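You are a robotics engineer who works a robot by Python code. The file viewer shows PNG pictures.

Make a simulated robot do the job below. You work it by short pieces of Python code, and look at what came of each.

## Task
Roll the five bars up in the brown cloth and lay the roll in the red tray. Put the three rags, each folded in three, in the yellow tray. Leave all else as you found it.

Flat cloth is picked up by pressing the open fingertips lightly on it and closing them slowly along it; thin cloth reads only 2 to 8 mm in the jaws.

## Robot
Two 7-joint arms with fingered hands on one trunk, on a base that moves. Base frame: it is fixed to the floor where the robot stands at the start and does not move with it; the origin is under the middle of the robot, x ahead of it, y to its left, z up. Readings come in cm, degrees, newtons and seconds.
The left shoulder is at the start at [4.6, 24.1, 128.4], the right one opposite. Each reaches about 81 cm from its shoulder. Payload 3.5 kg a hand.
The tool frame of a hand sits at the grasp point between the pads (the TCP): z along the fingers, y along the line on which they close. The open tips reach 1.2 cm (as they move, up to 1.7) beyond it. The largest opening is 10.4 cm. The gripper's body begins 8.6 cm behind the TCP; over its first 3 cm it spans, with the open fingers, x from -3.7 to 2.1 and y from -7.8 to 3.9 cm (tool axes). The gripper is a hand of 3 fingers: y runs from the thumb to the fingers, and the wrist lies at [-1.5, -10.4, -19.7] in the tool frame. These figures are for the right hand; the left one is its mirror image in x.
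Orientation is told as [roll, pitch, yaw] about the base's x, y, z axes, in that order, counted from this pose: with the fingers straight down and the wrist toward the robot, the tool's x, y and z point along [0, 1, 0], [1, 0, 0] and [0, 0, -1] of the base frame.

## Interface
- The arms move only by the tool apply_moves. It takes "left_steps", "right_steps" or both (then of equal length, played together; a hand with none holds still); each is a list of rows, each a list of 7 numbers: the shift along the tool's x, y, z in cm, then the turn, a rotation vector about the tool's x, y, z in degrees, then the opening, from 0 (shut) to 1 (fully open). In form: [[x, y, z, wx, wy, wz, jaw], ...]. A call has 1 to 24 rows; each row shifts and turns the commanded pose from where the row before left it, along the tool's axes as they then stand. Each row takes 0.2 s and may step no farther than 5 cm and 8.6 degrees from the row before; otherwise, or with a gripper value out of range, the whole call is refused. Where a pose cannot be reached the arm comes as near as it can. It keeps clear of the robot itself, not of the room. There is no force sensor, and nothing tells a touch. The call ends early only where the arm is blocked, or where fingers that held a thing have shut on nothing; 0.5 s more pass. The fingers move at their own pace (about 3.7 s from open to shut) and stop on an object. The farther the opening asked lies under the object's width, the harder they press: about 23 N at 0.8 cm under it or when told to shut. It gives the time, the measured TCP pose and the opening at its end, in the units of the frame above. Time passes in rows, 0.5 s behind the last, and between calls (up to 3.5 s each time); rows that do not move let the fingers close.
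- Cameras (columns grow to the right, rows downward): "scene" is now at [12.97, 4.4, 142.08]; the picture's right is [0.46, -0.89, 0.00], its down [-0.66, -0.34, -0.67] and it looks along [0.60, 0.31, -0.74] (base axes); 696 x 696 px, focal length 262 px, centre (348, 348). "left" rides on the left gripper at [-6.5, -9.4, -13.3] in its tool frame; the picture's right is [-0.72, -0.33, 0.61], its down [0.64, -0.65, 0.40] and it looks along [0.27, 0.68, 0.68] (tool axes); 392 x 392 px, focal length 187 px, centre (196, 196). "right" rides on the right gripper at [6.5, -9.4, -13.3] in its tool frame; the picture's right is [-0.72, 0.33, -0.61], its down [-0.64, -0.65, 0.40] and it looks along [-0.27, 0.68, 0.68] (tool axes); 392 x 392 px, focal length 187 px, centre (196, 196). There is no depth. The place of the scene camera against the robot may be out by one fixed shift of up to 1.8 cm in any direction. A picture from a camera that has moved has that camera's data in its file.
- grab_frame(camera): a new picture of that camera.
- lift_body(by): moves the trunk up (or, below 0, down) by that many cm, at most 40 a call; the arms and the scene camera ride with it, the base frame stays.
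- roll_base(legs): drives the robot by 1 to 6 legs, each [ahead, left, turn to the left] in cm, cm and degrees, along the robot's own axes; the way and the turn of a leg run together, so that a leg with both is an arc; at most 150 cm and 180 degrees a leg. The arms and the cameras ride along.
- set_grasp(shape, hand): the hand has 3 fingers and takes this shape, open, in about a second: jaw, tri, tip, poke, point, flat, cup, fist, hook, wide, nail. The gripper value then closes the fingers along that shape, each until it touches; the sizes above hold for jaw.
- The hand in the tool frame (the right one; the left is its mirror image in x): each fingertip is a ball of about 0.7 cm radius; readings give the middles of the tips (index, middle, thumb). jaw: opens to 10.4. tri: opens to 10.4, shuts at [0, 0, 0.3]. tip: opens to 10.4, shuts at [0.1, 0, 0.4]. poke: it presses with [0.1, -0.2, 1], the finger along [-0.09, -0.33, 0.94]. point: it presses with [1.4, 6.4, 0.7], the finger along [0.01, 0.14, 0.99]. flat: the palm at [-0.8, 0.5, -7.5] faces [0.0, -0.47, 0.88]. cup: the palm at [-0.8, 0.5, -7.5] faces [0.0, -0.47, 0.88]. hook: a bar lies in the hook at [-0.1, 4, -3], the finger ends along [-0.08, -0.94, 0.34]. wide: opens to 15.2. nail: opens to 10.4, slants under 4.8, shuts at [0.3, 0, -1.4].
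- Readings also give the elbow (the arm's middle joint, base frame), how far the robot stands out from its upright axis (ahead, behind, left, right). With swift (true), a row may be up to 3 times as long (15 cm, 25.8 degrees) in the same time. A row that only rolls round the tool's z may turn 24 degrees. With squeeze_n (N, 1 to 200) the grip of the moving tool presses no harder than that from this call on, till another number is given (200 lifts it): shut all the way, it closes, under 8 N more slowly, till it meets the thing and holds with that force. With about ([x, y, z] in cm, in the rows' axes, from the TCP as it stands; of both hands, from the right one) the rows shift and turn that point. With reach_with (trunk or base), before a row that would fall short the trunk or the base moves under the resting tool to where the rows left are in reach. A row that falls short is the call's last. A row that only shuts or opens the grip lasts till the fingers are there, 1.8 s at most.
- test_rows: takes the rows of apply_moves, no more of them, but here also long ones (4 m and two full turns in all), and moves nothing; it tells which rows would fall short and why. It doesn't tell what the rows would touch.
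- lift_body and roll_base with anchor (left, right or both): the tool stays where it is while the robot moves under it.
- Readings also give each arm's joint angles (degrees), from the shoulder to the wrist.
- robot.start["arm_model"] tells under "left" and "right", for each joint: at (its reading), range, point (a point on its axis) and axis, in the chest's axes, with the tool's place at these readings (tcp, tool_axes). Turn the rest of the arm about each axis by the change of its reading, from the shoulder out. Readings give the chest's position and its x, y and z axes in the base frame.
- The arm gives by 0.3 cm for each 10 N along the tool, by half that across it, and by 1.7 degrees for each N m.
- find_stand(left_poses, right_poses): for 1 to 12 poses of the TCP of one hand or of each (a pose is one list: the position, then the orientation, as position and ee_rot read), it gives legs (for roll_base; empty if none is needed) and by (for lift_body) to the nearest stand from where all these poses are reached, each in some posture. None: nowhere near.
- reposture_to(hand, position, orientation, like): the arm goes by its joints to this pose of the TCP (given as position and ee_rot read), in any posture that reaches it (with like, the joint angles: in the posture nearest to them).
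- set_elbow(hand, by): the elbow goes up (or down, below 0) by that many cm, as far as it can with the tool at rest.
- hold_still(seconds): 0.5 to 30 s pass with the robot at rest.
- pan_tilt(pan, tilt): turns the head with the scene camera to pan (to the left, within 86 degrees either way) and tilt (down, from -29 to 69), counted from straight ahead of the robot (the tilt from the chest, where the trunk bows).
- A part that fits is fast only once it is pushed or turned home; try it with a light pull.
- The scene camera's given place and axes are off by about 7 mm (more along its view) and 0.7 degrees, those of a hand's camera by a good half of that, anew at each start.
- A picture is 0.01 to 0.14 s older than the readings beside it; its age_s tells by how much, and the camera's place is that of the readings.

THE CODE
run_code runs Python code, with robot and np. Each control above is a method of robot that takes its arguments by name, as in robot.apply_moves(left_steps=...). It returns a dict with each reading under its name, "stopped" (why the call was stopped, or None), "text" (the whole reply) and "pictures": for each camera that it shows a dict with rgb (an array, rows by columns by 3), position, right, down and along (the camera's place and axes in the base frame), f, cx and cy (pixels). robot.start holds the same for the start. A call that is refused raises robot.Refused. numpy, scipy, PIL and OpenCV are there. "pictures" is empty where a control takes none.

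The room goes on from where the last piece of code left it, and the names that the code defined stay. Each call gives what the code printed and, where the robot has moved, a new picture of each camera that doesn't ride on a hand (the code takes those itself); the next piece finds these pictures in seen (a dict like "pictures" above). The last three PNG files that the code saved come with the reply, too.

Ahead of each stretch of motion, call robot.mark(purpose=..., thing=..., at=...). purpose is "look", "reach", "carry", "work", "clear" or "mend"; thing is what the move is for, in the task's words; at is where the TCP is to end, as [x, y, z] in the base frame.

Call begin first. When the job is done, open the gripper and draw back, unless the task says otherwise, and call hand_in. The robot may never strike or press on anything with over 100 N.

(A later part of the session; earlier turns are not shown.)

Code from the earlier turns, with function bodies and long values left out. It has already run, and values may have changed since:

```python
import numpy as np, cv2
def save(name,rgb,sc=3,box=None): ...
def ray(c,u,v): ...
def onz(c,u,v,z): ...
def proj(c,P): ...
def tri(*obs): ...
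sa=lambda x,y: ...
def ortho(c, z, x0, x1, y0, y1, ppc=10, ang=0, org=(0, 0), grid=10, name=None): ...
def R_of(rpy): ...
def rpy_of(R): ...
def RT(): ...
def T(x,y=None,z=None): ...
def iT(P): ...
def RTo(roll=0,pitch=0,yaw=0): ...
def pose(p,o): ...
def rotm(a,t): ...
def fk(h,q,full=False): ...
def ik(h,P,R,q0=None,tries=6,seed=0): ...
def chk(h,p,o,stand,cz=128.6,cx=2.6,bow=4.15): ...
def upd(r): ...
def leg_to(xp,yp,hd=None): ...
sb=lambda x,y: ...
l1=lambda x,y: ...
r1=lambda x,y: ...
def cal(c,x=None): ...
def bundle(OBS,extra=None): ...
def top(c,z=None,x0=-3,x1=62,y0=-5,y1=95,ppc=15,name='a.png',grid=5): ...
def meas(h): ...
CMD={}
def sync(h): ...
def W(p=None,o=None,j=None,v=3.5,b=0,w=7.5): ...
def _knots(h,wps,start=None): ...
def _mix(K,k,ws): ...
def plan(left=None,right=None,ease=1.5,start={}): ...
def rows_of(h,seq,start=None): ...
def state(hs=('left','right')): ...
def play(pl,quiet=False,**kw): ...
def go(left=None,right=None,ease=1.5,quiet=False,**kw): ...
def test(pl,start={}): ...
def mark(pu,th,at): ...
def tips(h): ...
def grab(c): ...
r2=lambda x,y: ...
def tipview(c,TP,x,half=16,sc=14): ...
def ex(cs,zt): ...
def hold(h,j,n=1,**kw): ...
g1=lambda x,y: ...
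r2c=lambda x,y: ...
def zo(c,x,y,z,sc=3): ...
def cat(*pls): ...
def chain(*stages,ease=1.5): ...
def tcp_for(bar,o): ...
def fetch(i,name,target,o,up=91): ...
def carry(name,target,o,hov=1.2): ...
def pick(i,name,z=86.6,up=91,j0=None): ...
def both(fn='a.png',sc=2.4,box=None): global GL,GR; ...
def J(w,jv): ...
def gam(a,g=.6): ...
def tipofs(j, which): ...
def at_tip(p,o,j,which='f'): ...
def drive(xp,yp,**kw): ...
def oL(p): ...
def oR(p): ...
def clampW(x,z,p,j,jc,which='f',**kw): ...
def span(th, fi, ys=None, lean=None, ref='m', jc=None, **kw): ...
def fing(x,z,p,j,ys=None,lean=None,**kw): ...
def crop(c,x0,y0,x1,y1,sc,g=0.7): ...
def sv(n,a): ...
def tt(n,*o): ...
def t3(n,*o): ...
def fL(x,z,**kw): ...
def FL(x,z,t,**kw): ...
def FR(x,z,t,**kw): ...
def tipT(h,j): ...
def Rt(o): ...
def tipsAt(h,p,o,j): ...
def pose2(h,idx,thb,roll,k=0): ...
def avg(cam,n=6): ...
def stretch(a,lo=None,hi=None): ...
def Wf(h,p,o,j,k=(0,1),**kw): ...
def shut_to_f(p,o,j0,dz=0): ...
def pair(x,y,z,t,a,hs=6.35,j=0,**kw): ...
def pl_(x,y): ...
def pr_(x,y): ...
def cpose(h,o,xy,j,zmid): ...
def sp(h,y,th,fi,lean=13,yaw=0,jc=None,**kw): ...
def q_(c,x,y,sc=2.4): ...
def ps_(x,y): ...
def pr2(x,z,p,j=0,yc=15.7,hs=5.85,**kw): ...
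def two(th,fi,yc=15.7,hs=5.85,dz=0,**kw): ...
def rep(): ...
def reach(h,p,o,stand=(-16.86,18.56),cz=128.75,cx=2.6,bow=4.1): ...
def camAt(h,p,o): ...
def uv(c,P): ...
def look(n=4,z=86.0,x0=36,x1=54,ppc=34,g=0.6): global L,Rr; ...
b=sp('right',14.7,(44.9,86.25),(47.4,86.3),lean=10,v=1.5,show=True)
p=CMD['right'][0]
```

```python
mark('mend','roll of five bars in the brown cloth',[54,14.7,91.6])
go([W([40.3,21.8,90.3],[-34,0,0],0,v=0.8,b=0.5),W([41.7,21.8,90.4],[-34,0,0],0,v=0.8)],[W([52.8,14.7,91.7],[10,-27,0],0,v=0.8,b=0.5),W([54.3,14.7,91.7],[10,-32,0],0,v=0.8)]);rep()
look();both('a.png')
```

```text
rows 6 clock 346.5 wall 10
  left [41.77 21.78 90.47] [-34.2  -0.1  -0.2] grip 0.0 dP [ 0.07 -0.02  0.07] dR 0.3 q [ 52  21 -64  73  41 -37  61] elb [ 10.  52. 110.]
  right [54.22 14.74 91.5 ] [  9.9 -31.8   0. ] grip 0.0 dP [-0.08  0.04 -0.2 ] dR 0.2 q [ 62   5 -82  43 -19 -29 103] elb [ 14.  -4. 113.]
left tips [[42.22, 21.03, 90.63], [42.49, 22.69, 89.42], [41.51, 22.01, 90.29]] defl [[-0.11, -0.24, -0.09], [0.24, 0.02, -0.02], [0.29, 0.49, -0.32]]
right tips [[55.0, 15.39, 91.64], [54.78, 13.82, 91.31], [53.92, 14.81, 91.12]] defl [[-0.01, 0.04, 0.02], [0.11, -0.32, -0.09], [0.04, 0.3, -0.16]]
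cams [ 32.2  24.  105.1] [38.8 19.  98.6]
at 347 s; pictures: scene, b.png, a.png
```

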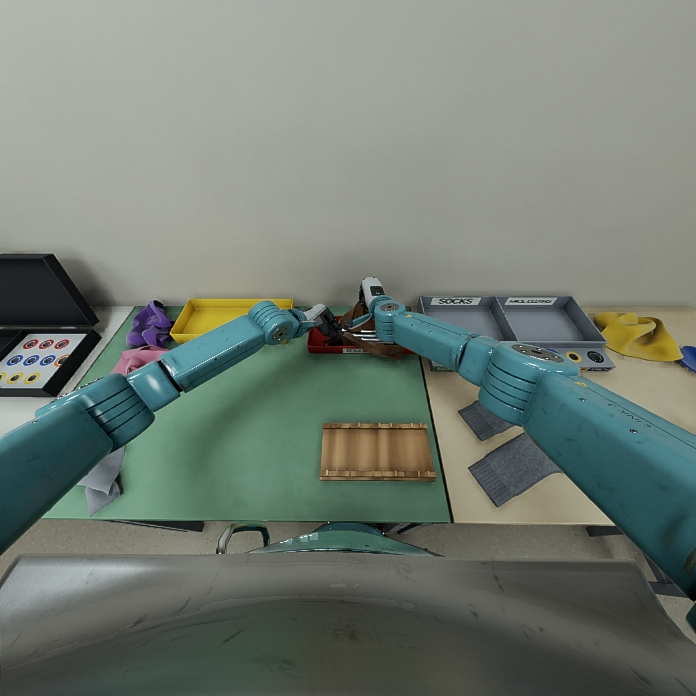

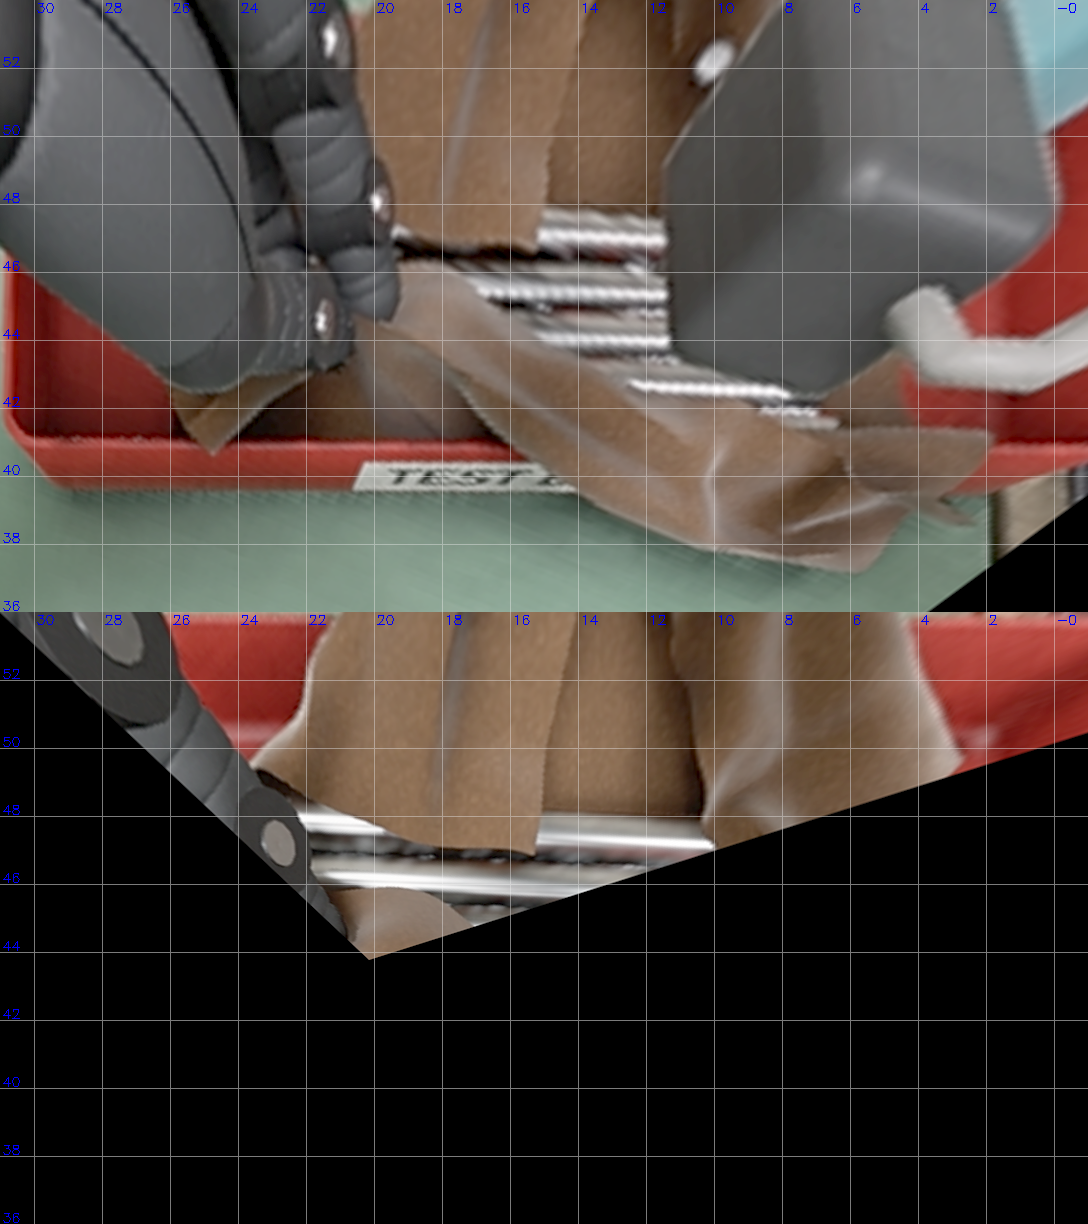

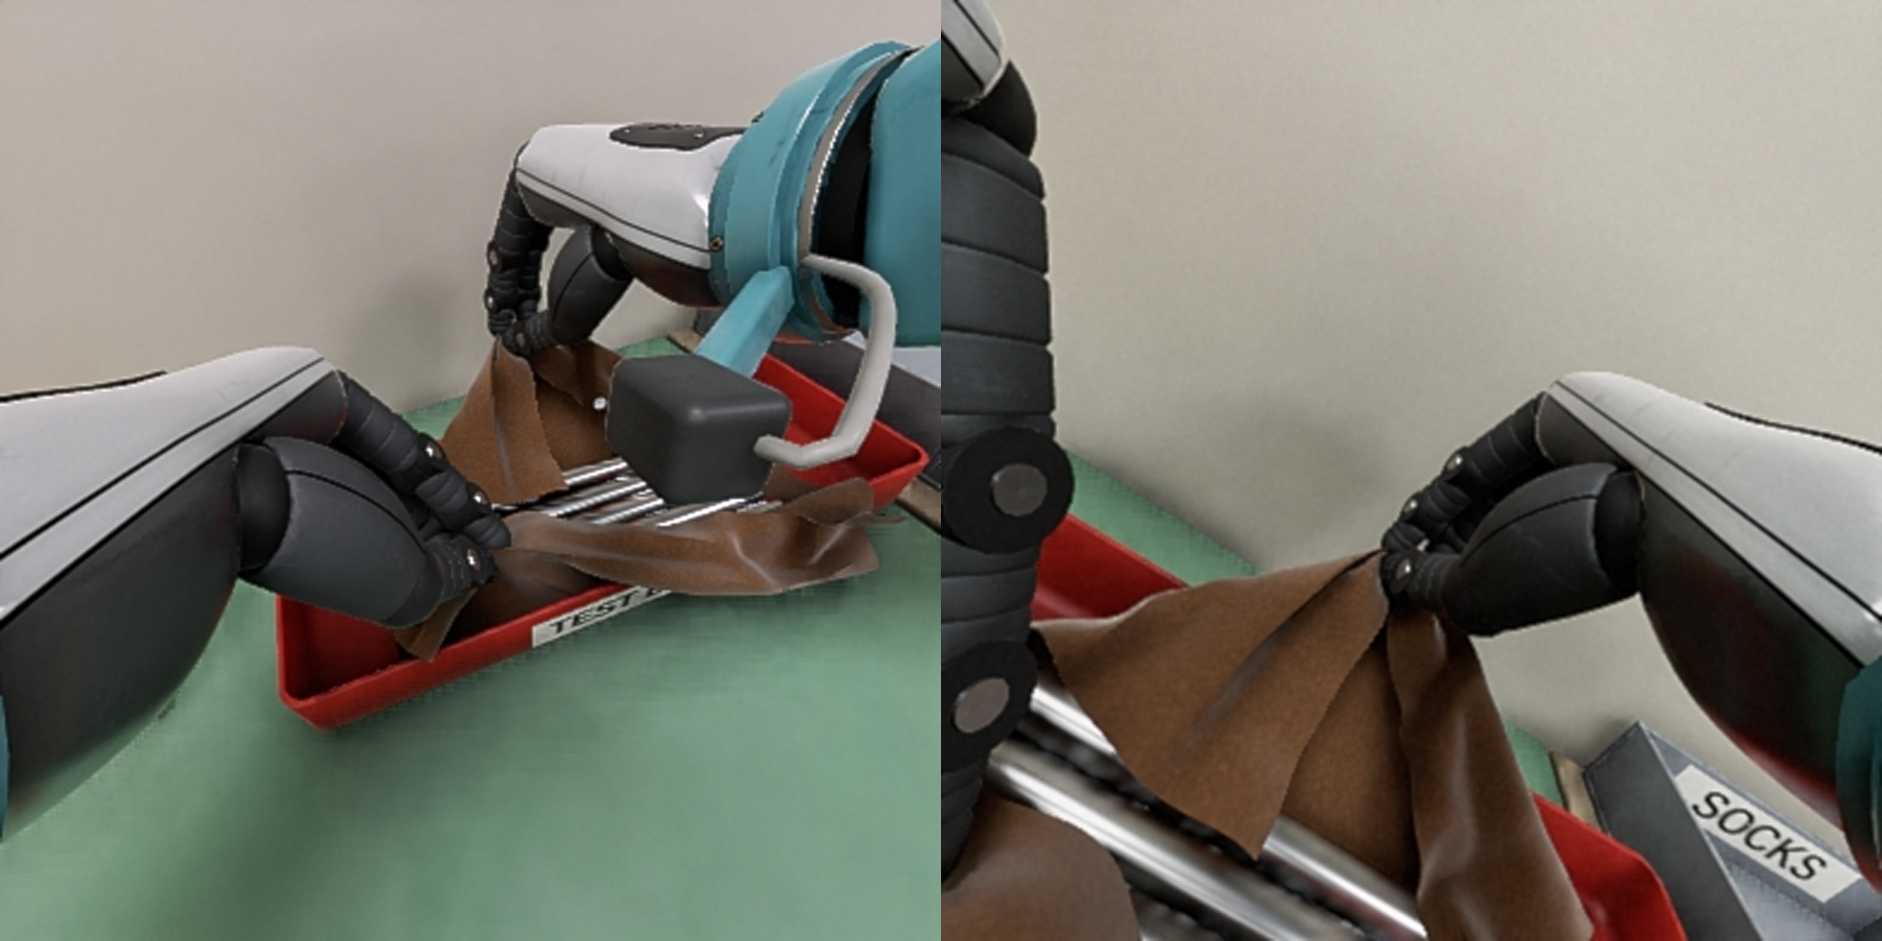

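```python
go([W([43.6,21.8,90.4],[-34,0,0],0,v=0.7)],[W([55.6,15.8,92.9],[18,-32,0],0,v=0.7)]);rep()
look();both('a.png')
S=avg('scene',6);sv('c.png',crop(S,300,270,430,365,10,0.6))
```

```text
rows 5 clock 348.2 wall 9
  left [43.65 21.74 90.44] [-34.2  -0.1  -0.2] grip 0.0 dP [ 0.05 -0.06  0.04] dR 0.3 q [ 54  18 -65  66  46 -35  57] elb [ 11.  51. 111.]
  right [55.5  15.74 92.59] [ 17.9 -31.7   0. ] grip 0.0 dP [-0.1  -0.06 -0.31] dR 0.3 q [ 62   4 -77  35 -26 -16 110] elb [ 14.  -3. 113.]
left tips [[44.11, 20.99, 90.6], [44.38, 22.65, 89.39], [43.39, 21.97, 90.26]] defl [[-0.11, -0.24, -0.09], [0.24, 0.02, -0.02], [0.29, 0.49, -0.32]]
right tips [[56.24, 16.42, 92.81], [56.13, 14.88, 92.3], [55.2, 15.83, 92.22]] defl [[-0.01, 0.04, 0.02], [0.11, -0.32, -0.09], [0.04, 0.3, -0.16]]
cams [ 34.1  23.9 105. ] [ 39.8  18.  100.1]
at 348 s; pictures: scene, b.png, a.png, c.png
```

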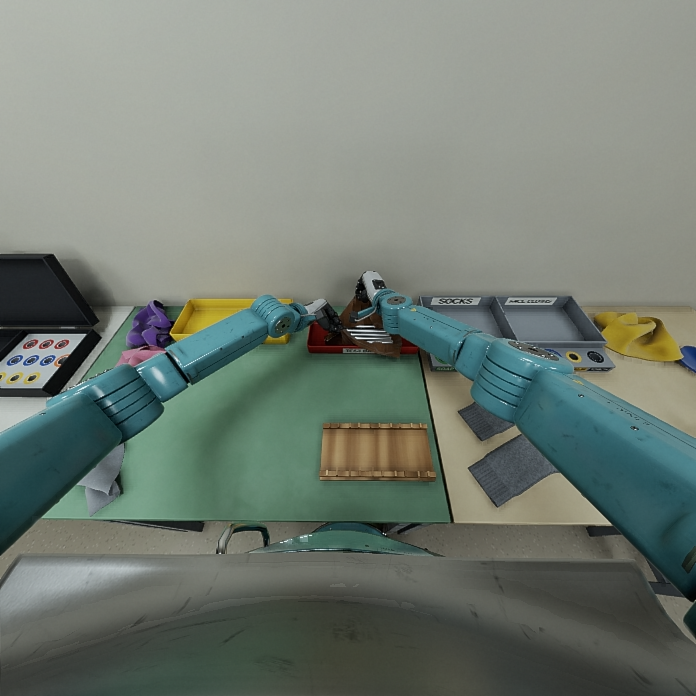

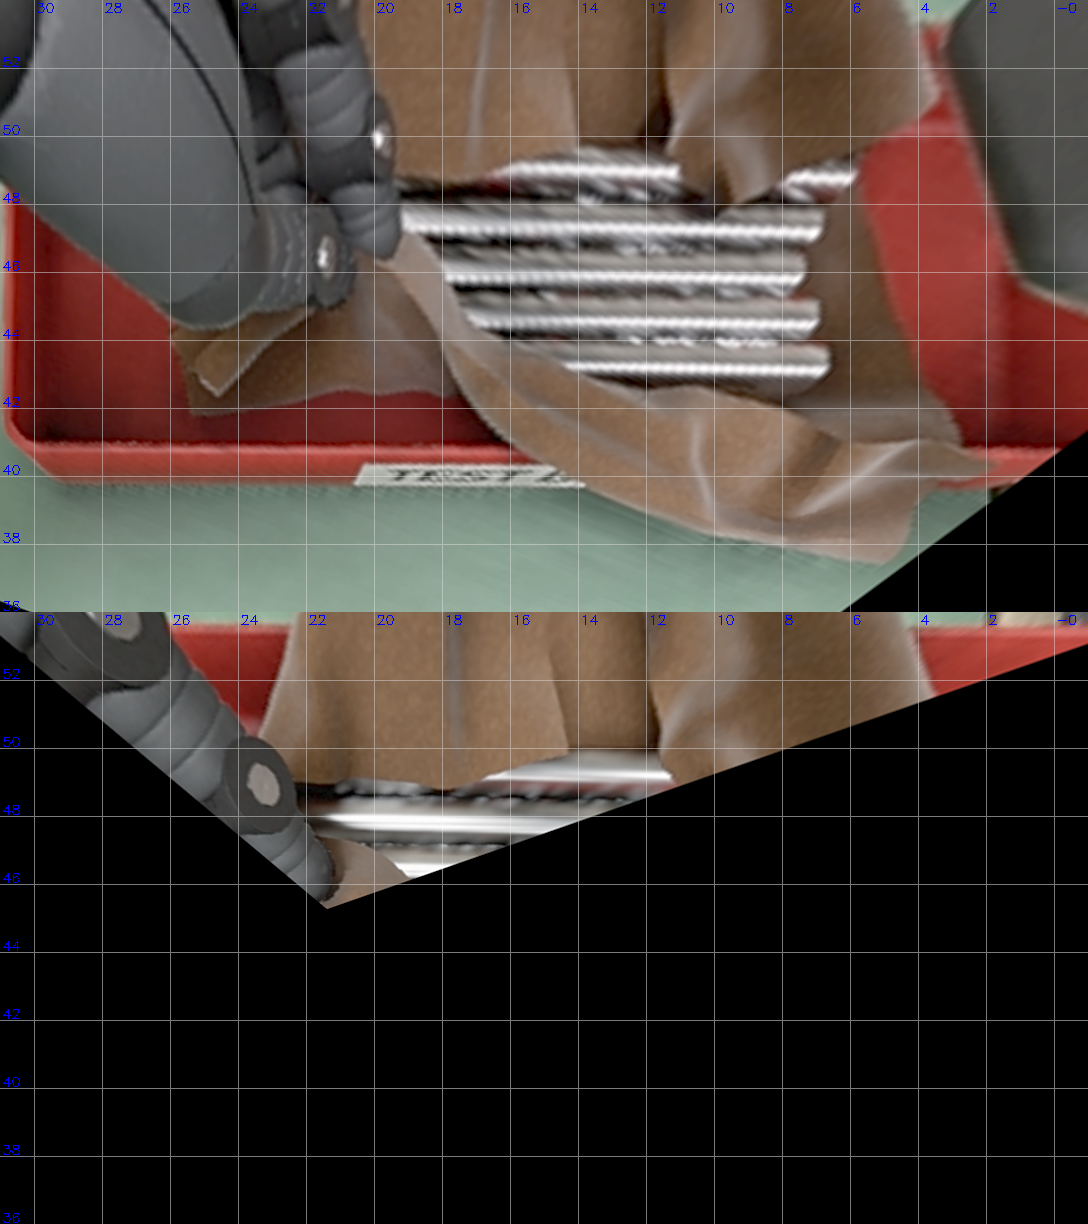

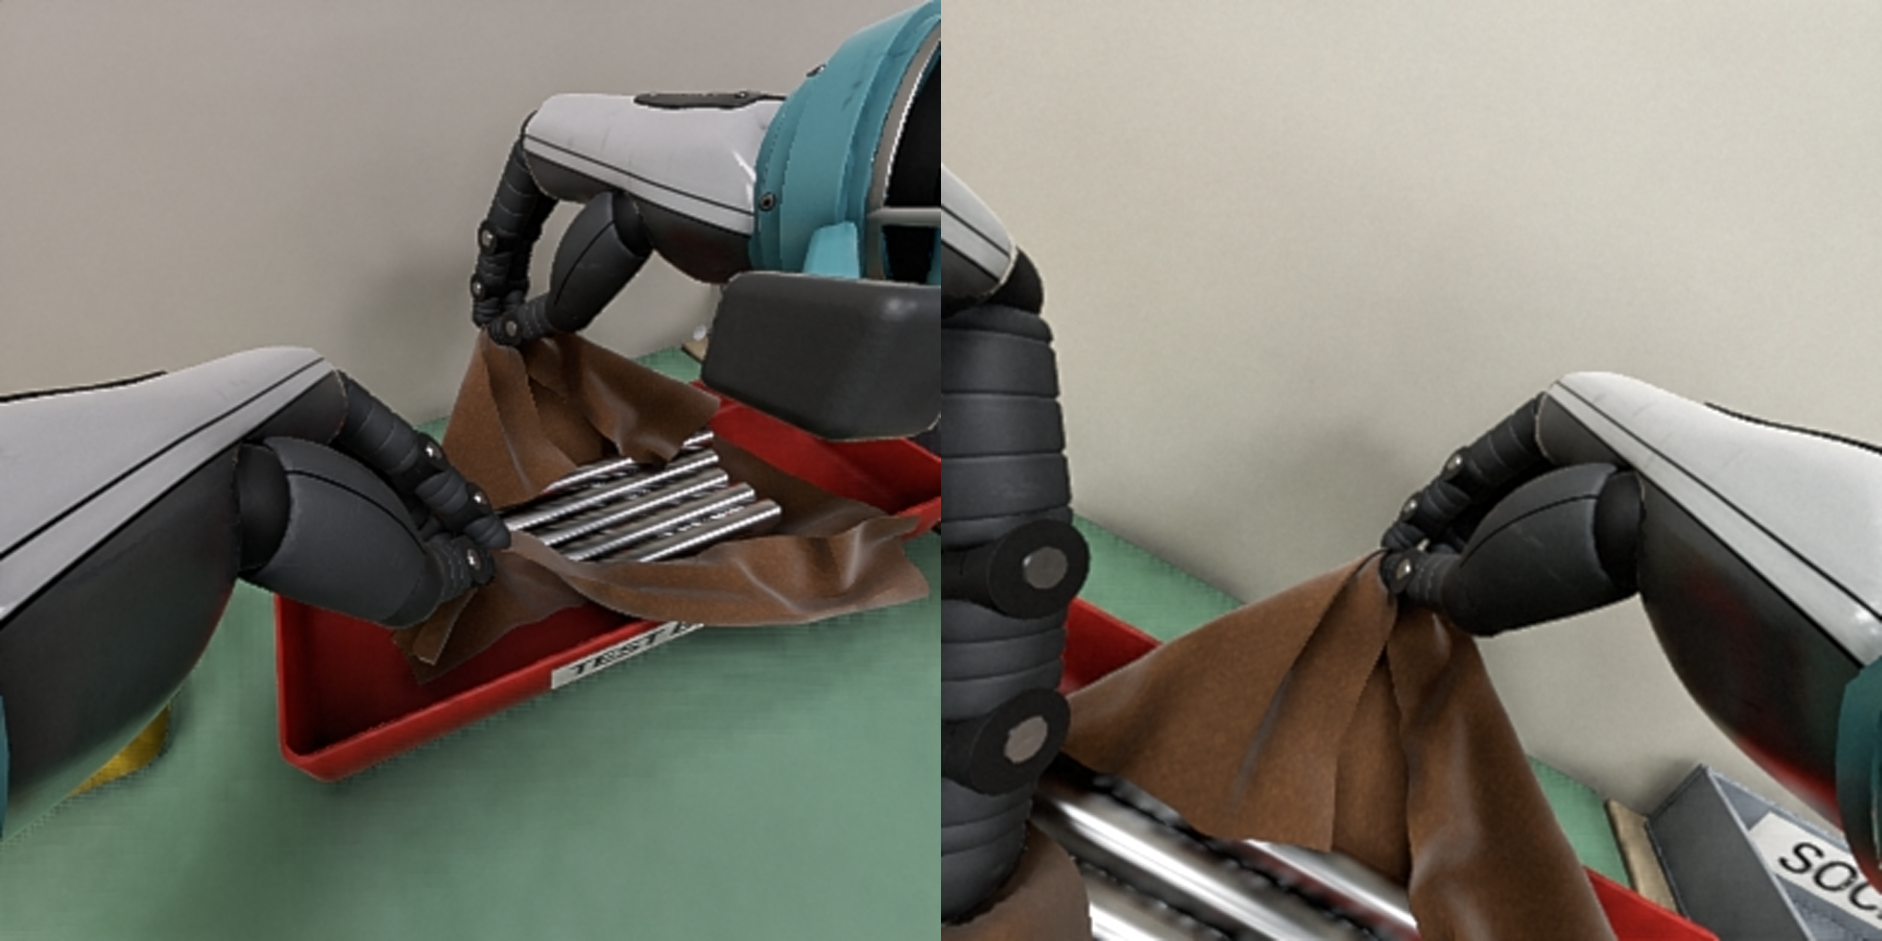

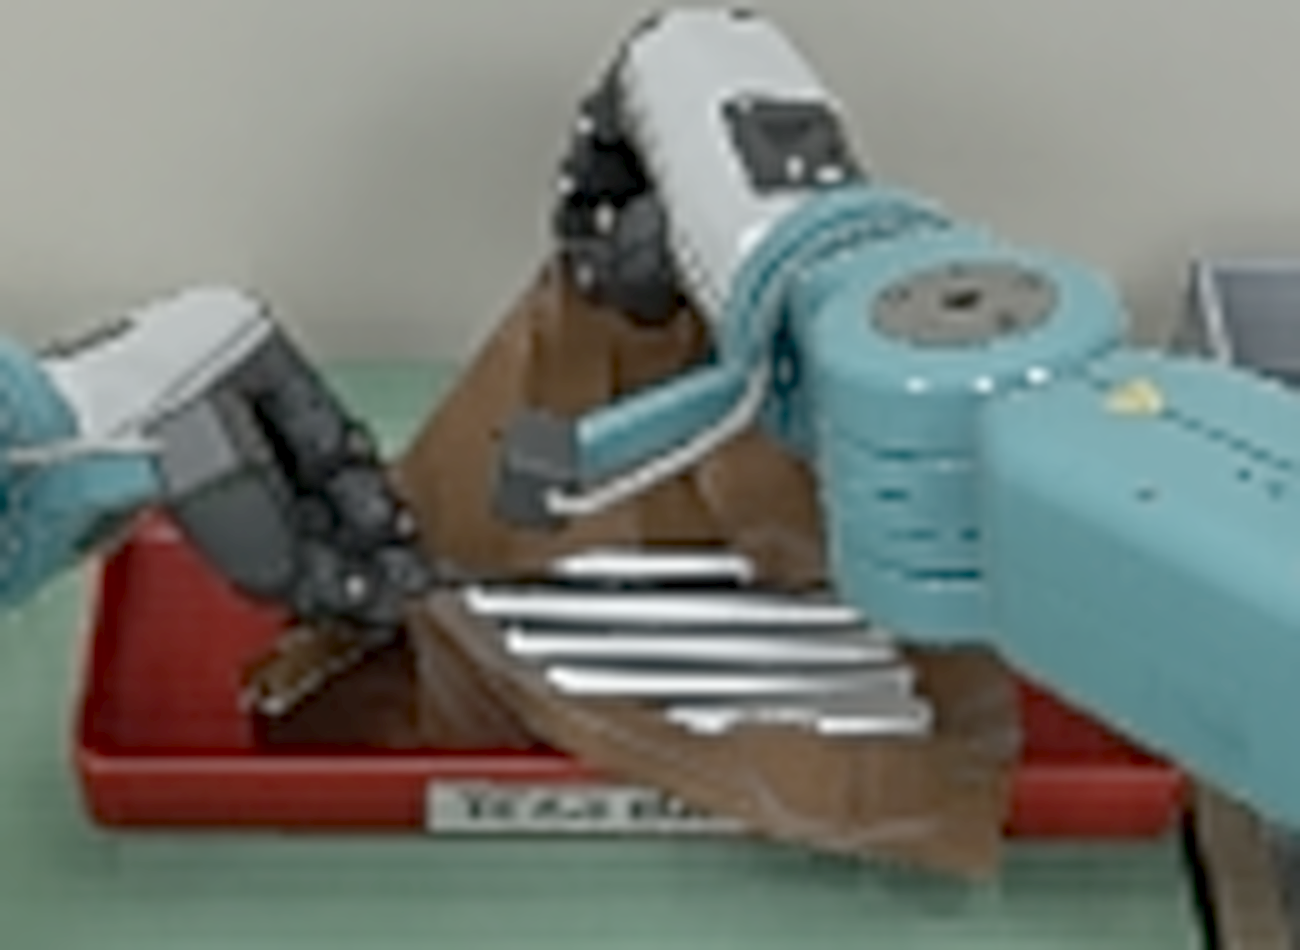

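```python
go([W([44.8,21.8,90.4],[-34,0,0],0,v=0.7),W([45.8,21.8,90.3],[-34,0,0],0,v=0.7)],[W([56.2,15.3,94.1],[18,-32,0],0,v=0.7),W([52.5,14.8,93.0],[18,-24,0],0,v=1.2)]);rep()
look();both('a.png')
```

```text
rows 7 clock 350.0 wall 12
  left [45.83 21.79 90.37] [-34.1  -0.1  -0.2] grip 0.0 dP [ 0.03 -0.01  0.07] dR 0.2 q [ 57  15 -65  58  52 -33  49] elb [ 12.  49. 112.]
  right [52.54 14.81 93.  ] [ 18.  -24.1   0. ] grip 0.0 dP [ 0.04  0.01 -0.  ] dR 0.1 q [ 69  13 -91  54   3 -26 100] elb [ 15.  -9. 116.]
left tips [[46.29, 21.03, 90.53], [46.56, 22.69, 89.32], [45.57, 22.02, 90.19]] defl [[-0.11, -0.24, -0.09], [0.24, 0.02, -0.02], [0.29, 0.49, -0.32]]
right tips [[53.39, 15.63, 93.18], [53.19, 13.79, 92.68], [52.19, 14.9, 92.67]] defl [[0.13, 0.15, 0.05], [-0.04, -0.24, -0.16], [0.04, 0.3, -0.16]]
cams [ 36.3  23.9 105. ] [ 38.   17.  102.5]
at 351 s; pictures: scene, b.png, a.png
```

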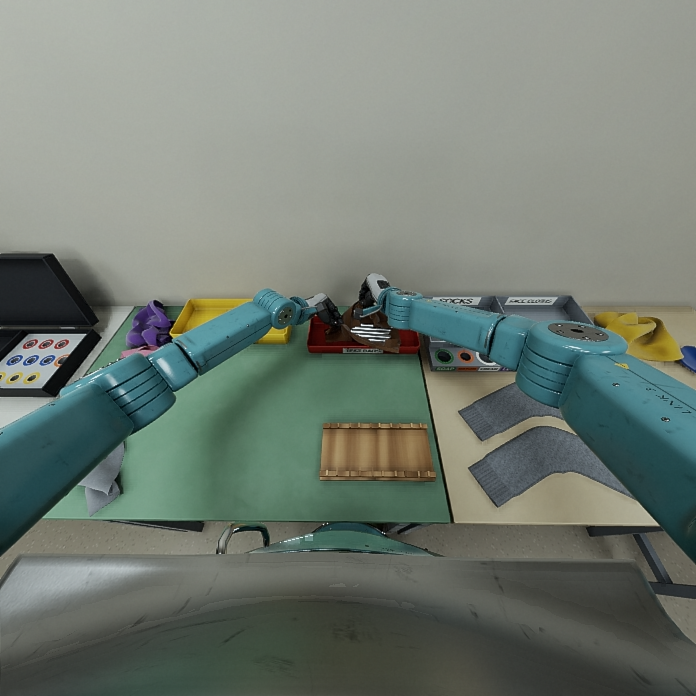

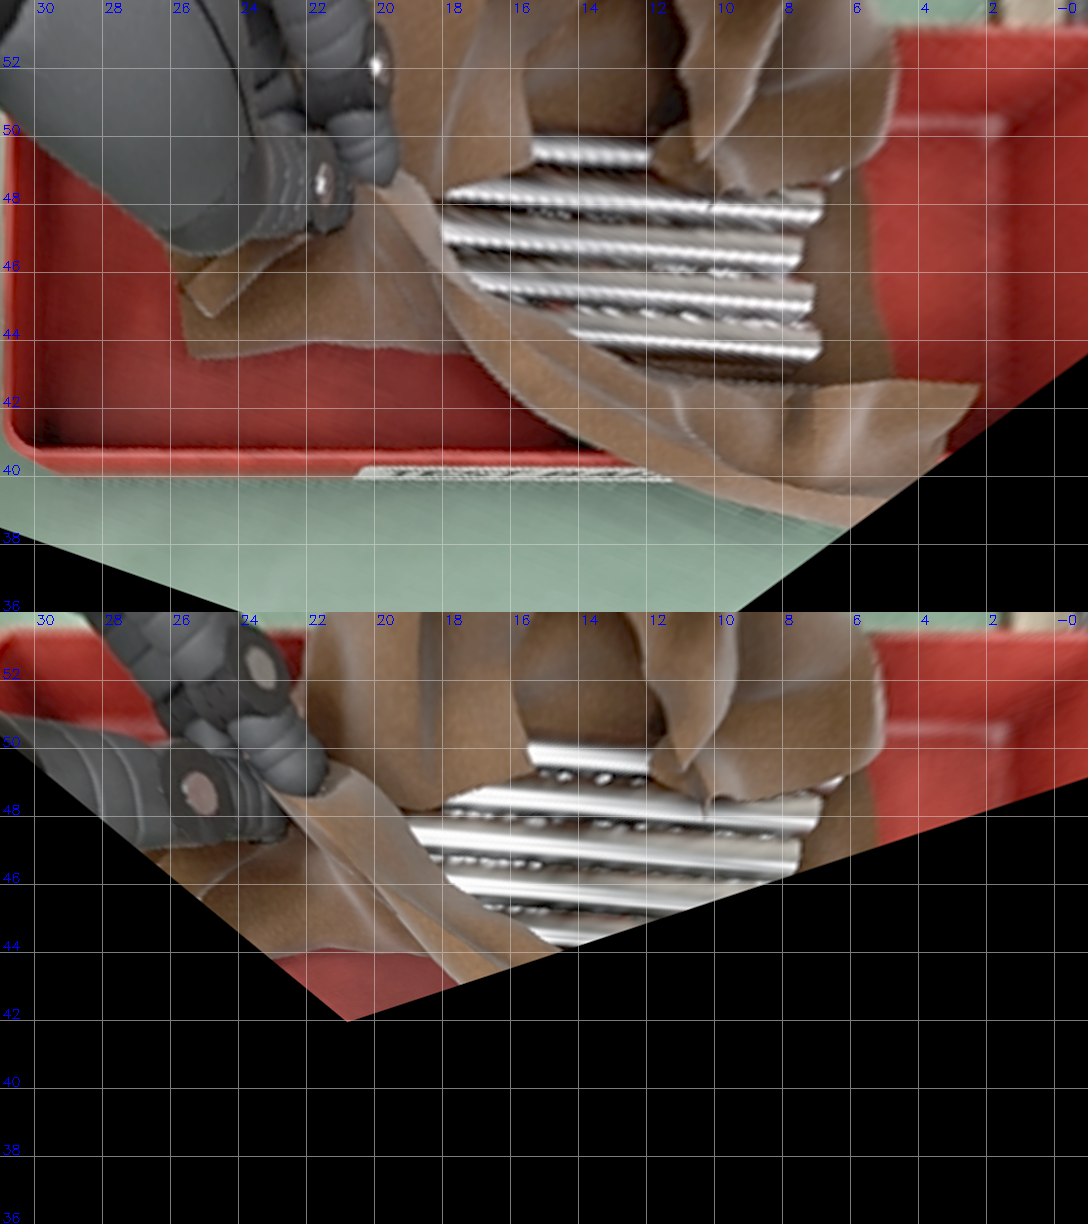

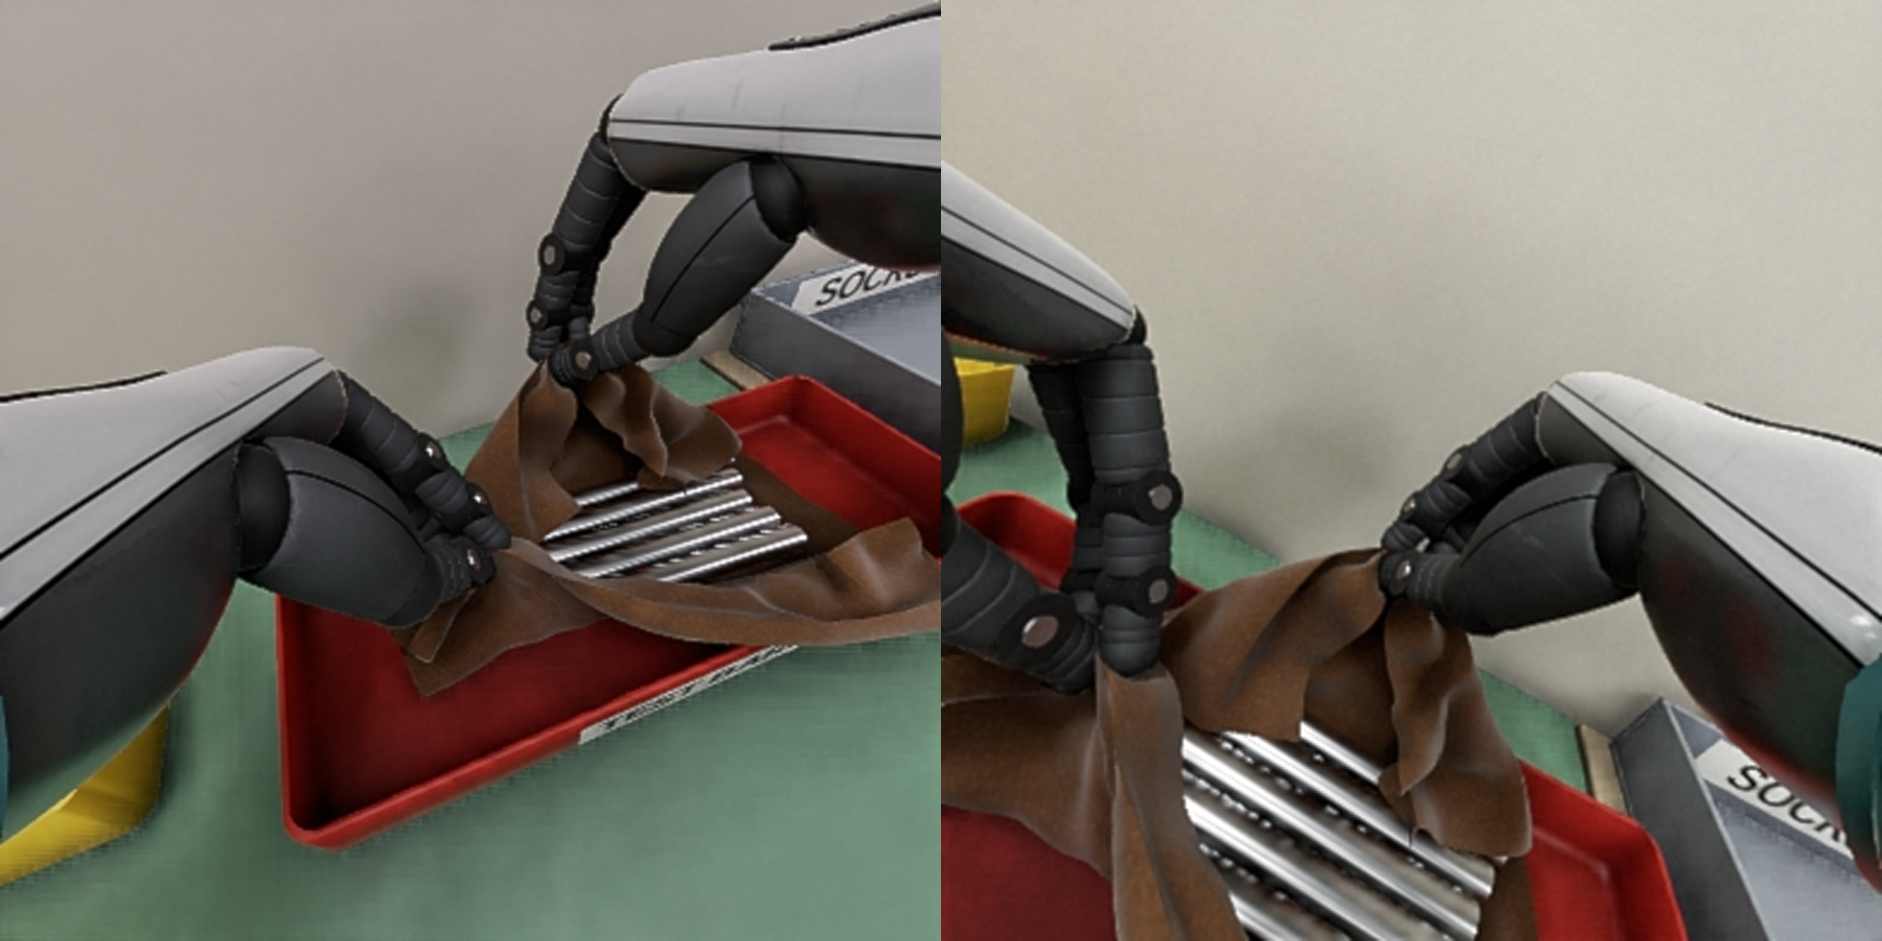

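```python
mark('mend','brown cloth',[55,14.7,89.5])
pl=chain(dict(left=[W([42,21.8,90.6],[-26,0,0],0,v=1.5,b=1),W([39.2,21.8,88.7],[-18,3,0],0,v=1.5)],right=[W([54,14.7,91.5],[14,-30,0],0,v=1.5,b=1),W([55.2,14.7,89.6],[12,-33,0],0,v=1.5)]),
 dict(left=[J(W([38.6,21.8,89],[-18,3,0],2.0),0.55),W([41,23,94],[-15,0,0],2.6,v=2.2)],right=[J(W([55.2,14.7,90.4],[12,-33,0],2.0),0.55),W([50.5,11,95.5],[13,-12,0],2.6,v=2.2)]))
test(pl);play(pl)
look(x1=58,ppc=30);both('a.png')
```

```text
16 rows: every row is in reach
left fingertips at the last pose, as now bent (base frame): [[88.9, 34.5, 94.0], [88.6, 36.4, 93.3], [88.0, 35.3, 93.9]]
right fingertips at the last pose, as now bent (base frame): [[101.4, 27.3, 95.4], [101.7, 25.6, 95.1], [100.4, 26.4, 95.2]]
rows 16 clock 354.2 wall 30
  left [41.03 22.99 94.1 ] [-15.1   0.   -0.1] grip 2.57 dP [ 0.03 -0.01  0.1 ] dR 0.1 q [ 60  19 -69  81  32 -61  66] elb [ 13.  51. 113.]
  right [50.41 11.02 95.5 ] [ 13.  -12.   -0.2] grip 2.42 dP [-0.09  0.02 -0.  ] dR 0.2 q [ 76  20 -92  64  35 -38  75] elb [ 16. -12. 119.]
cams [ 31.6  20.3 108.6] [ 38.2  14.5 107.7]
at 354 s; pictures: scene, b.png, a.png
```

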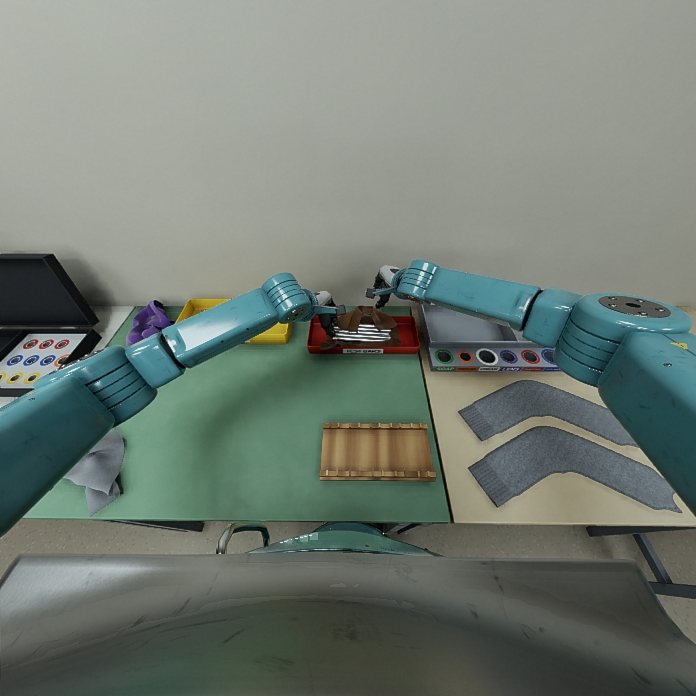

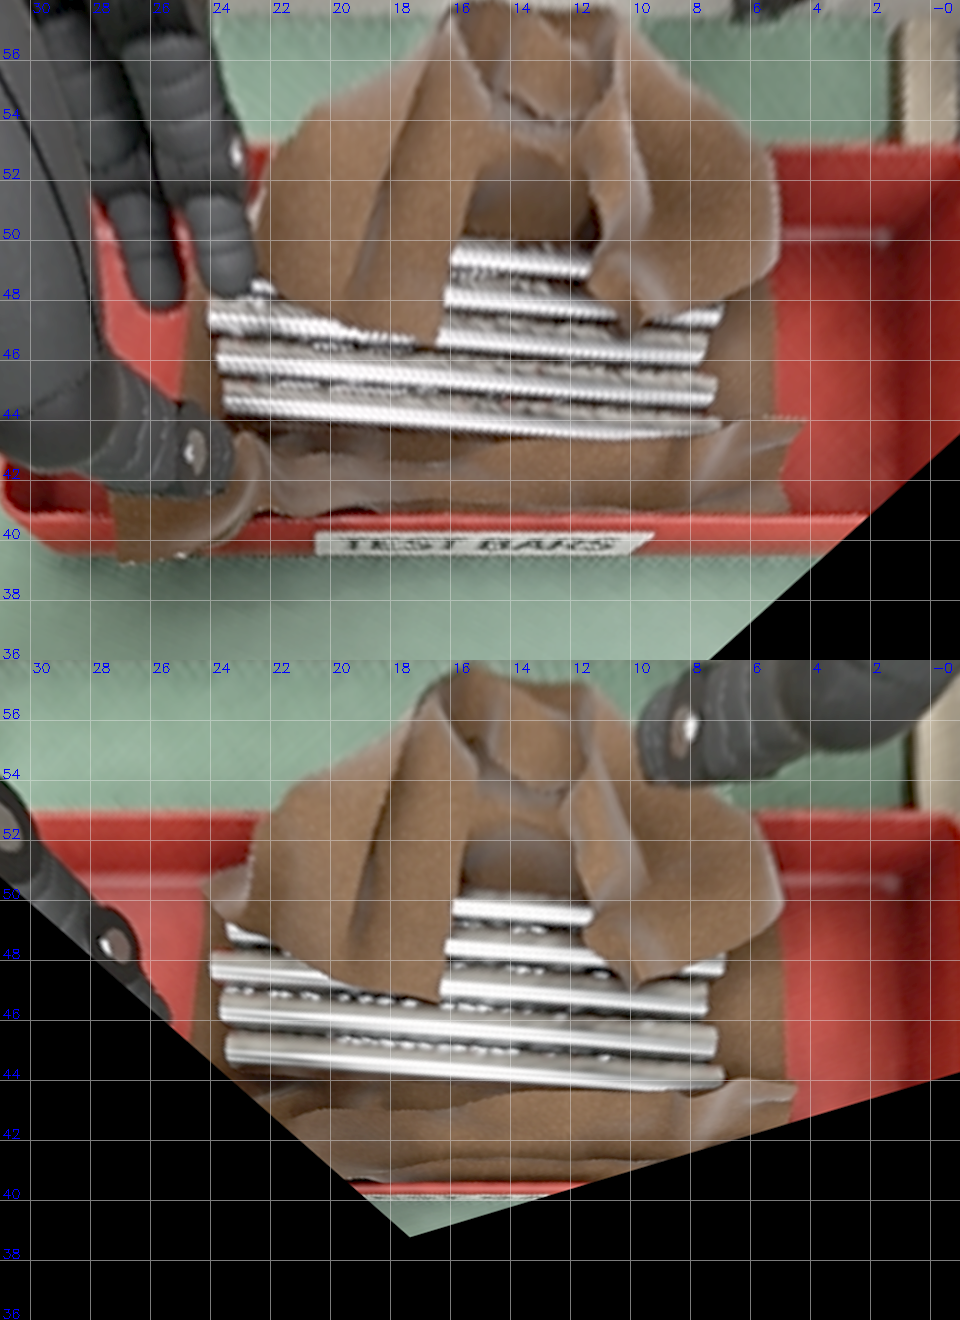

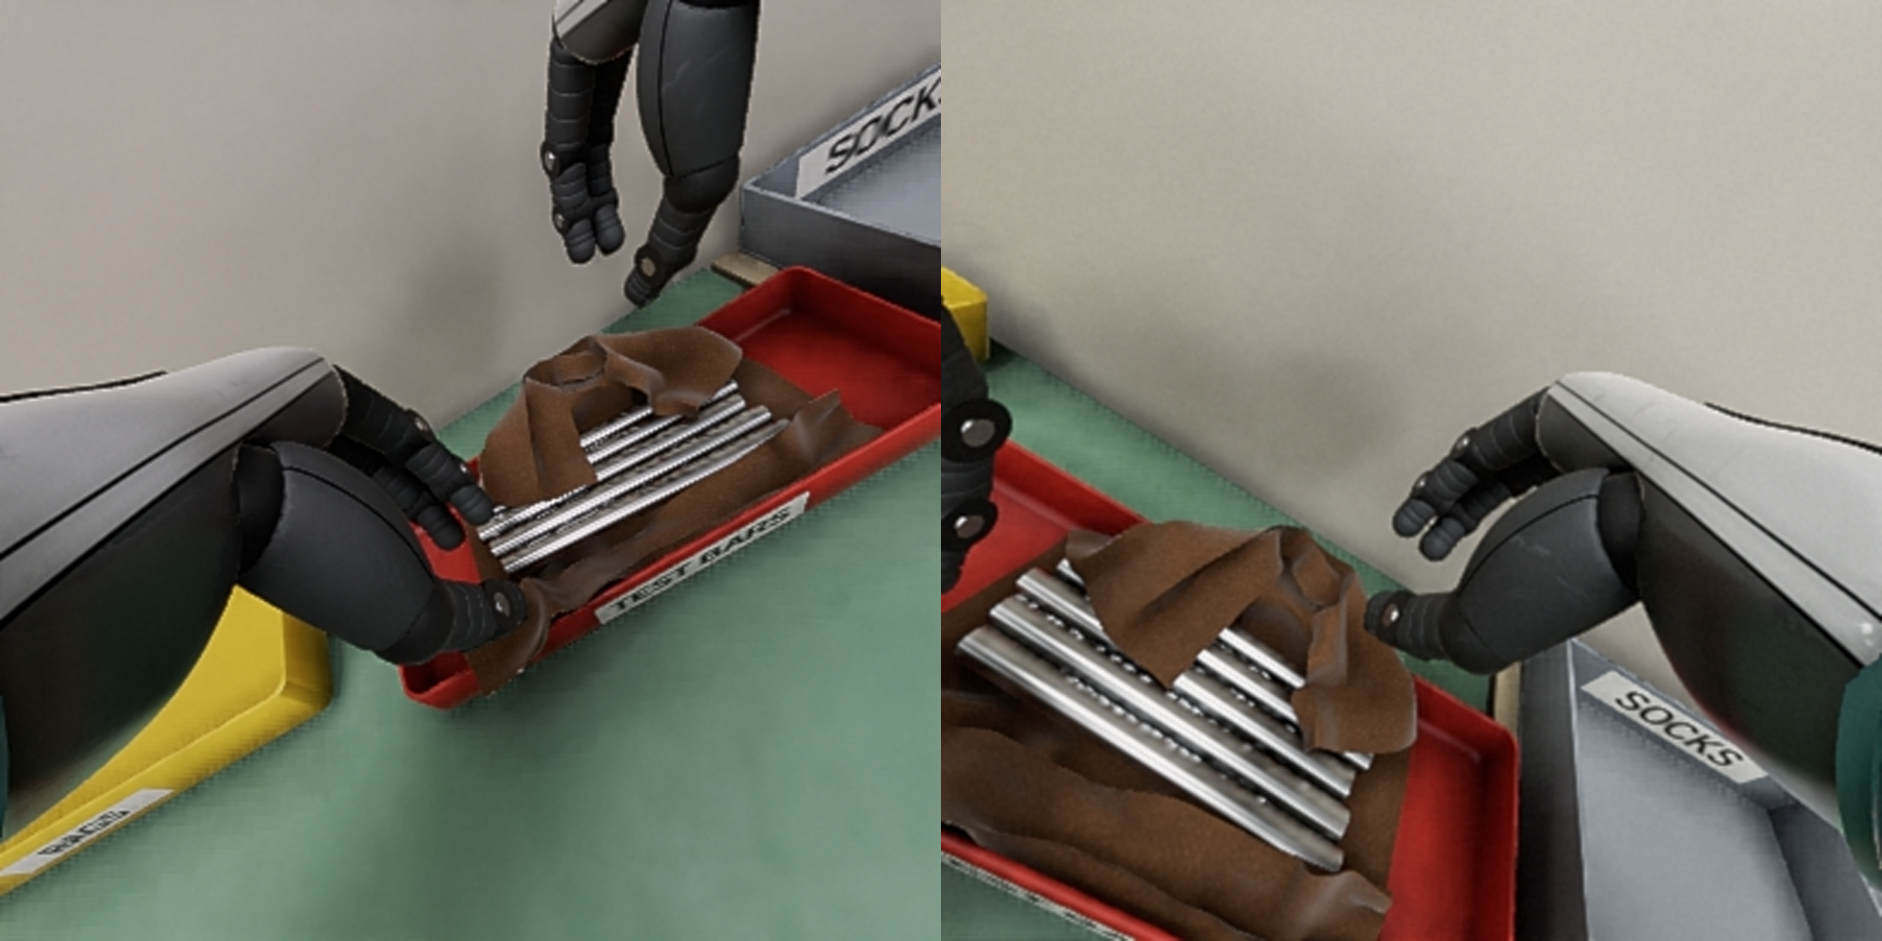

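```python
state()
L=avg('left',8);Rr=avg('right',8)
sv('a.png',np.hstack([crop(L,170,110,392,310,4.2,0.55),crop(Rr,0,190,222,390,4.2,0.55)]))
ims=[gam(top(c,z=86.0,x0=38,x1=58,y0=1,y1=29,ppc=34,name=None,grid=2),0.55) for c in (L,Rr)]
sv('b.png',np.hstack(ims))
```

```text
  left [41.03 22.99 94.1 ] [-15.1   0.   -0.1] grip 2.57 dP [ 0.03 -0.01  0.1 ] dR 0.1 q [ 60  19 -69  81  32 -61  66] elb [ 13.  51. 113.]
  right [50.41 11.02 95.5 ] [ 13.  -12.   -0.2] grip 2.42 dP [-0.09  0.02 -0.  ] dR 0.2 q [ 76  20 -92  64  35 -38  75] elb [ 16. -12. 119.]
at 354 s; pictures: a.png, b.png
```

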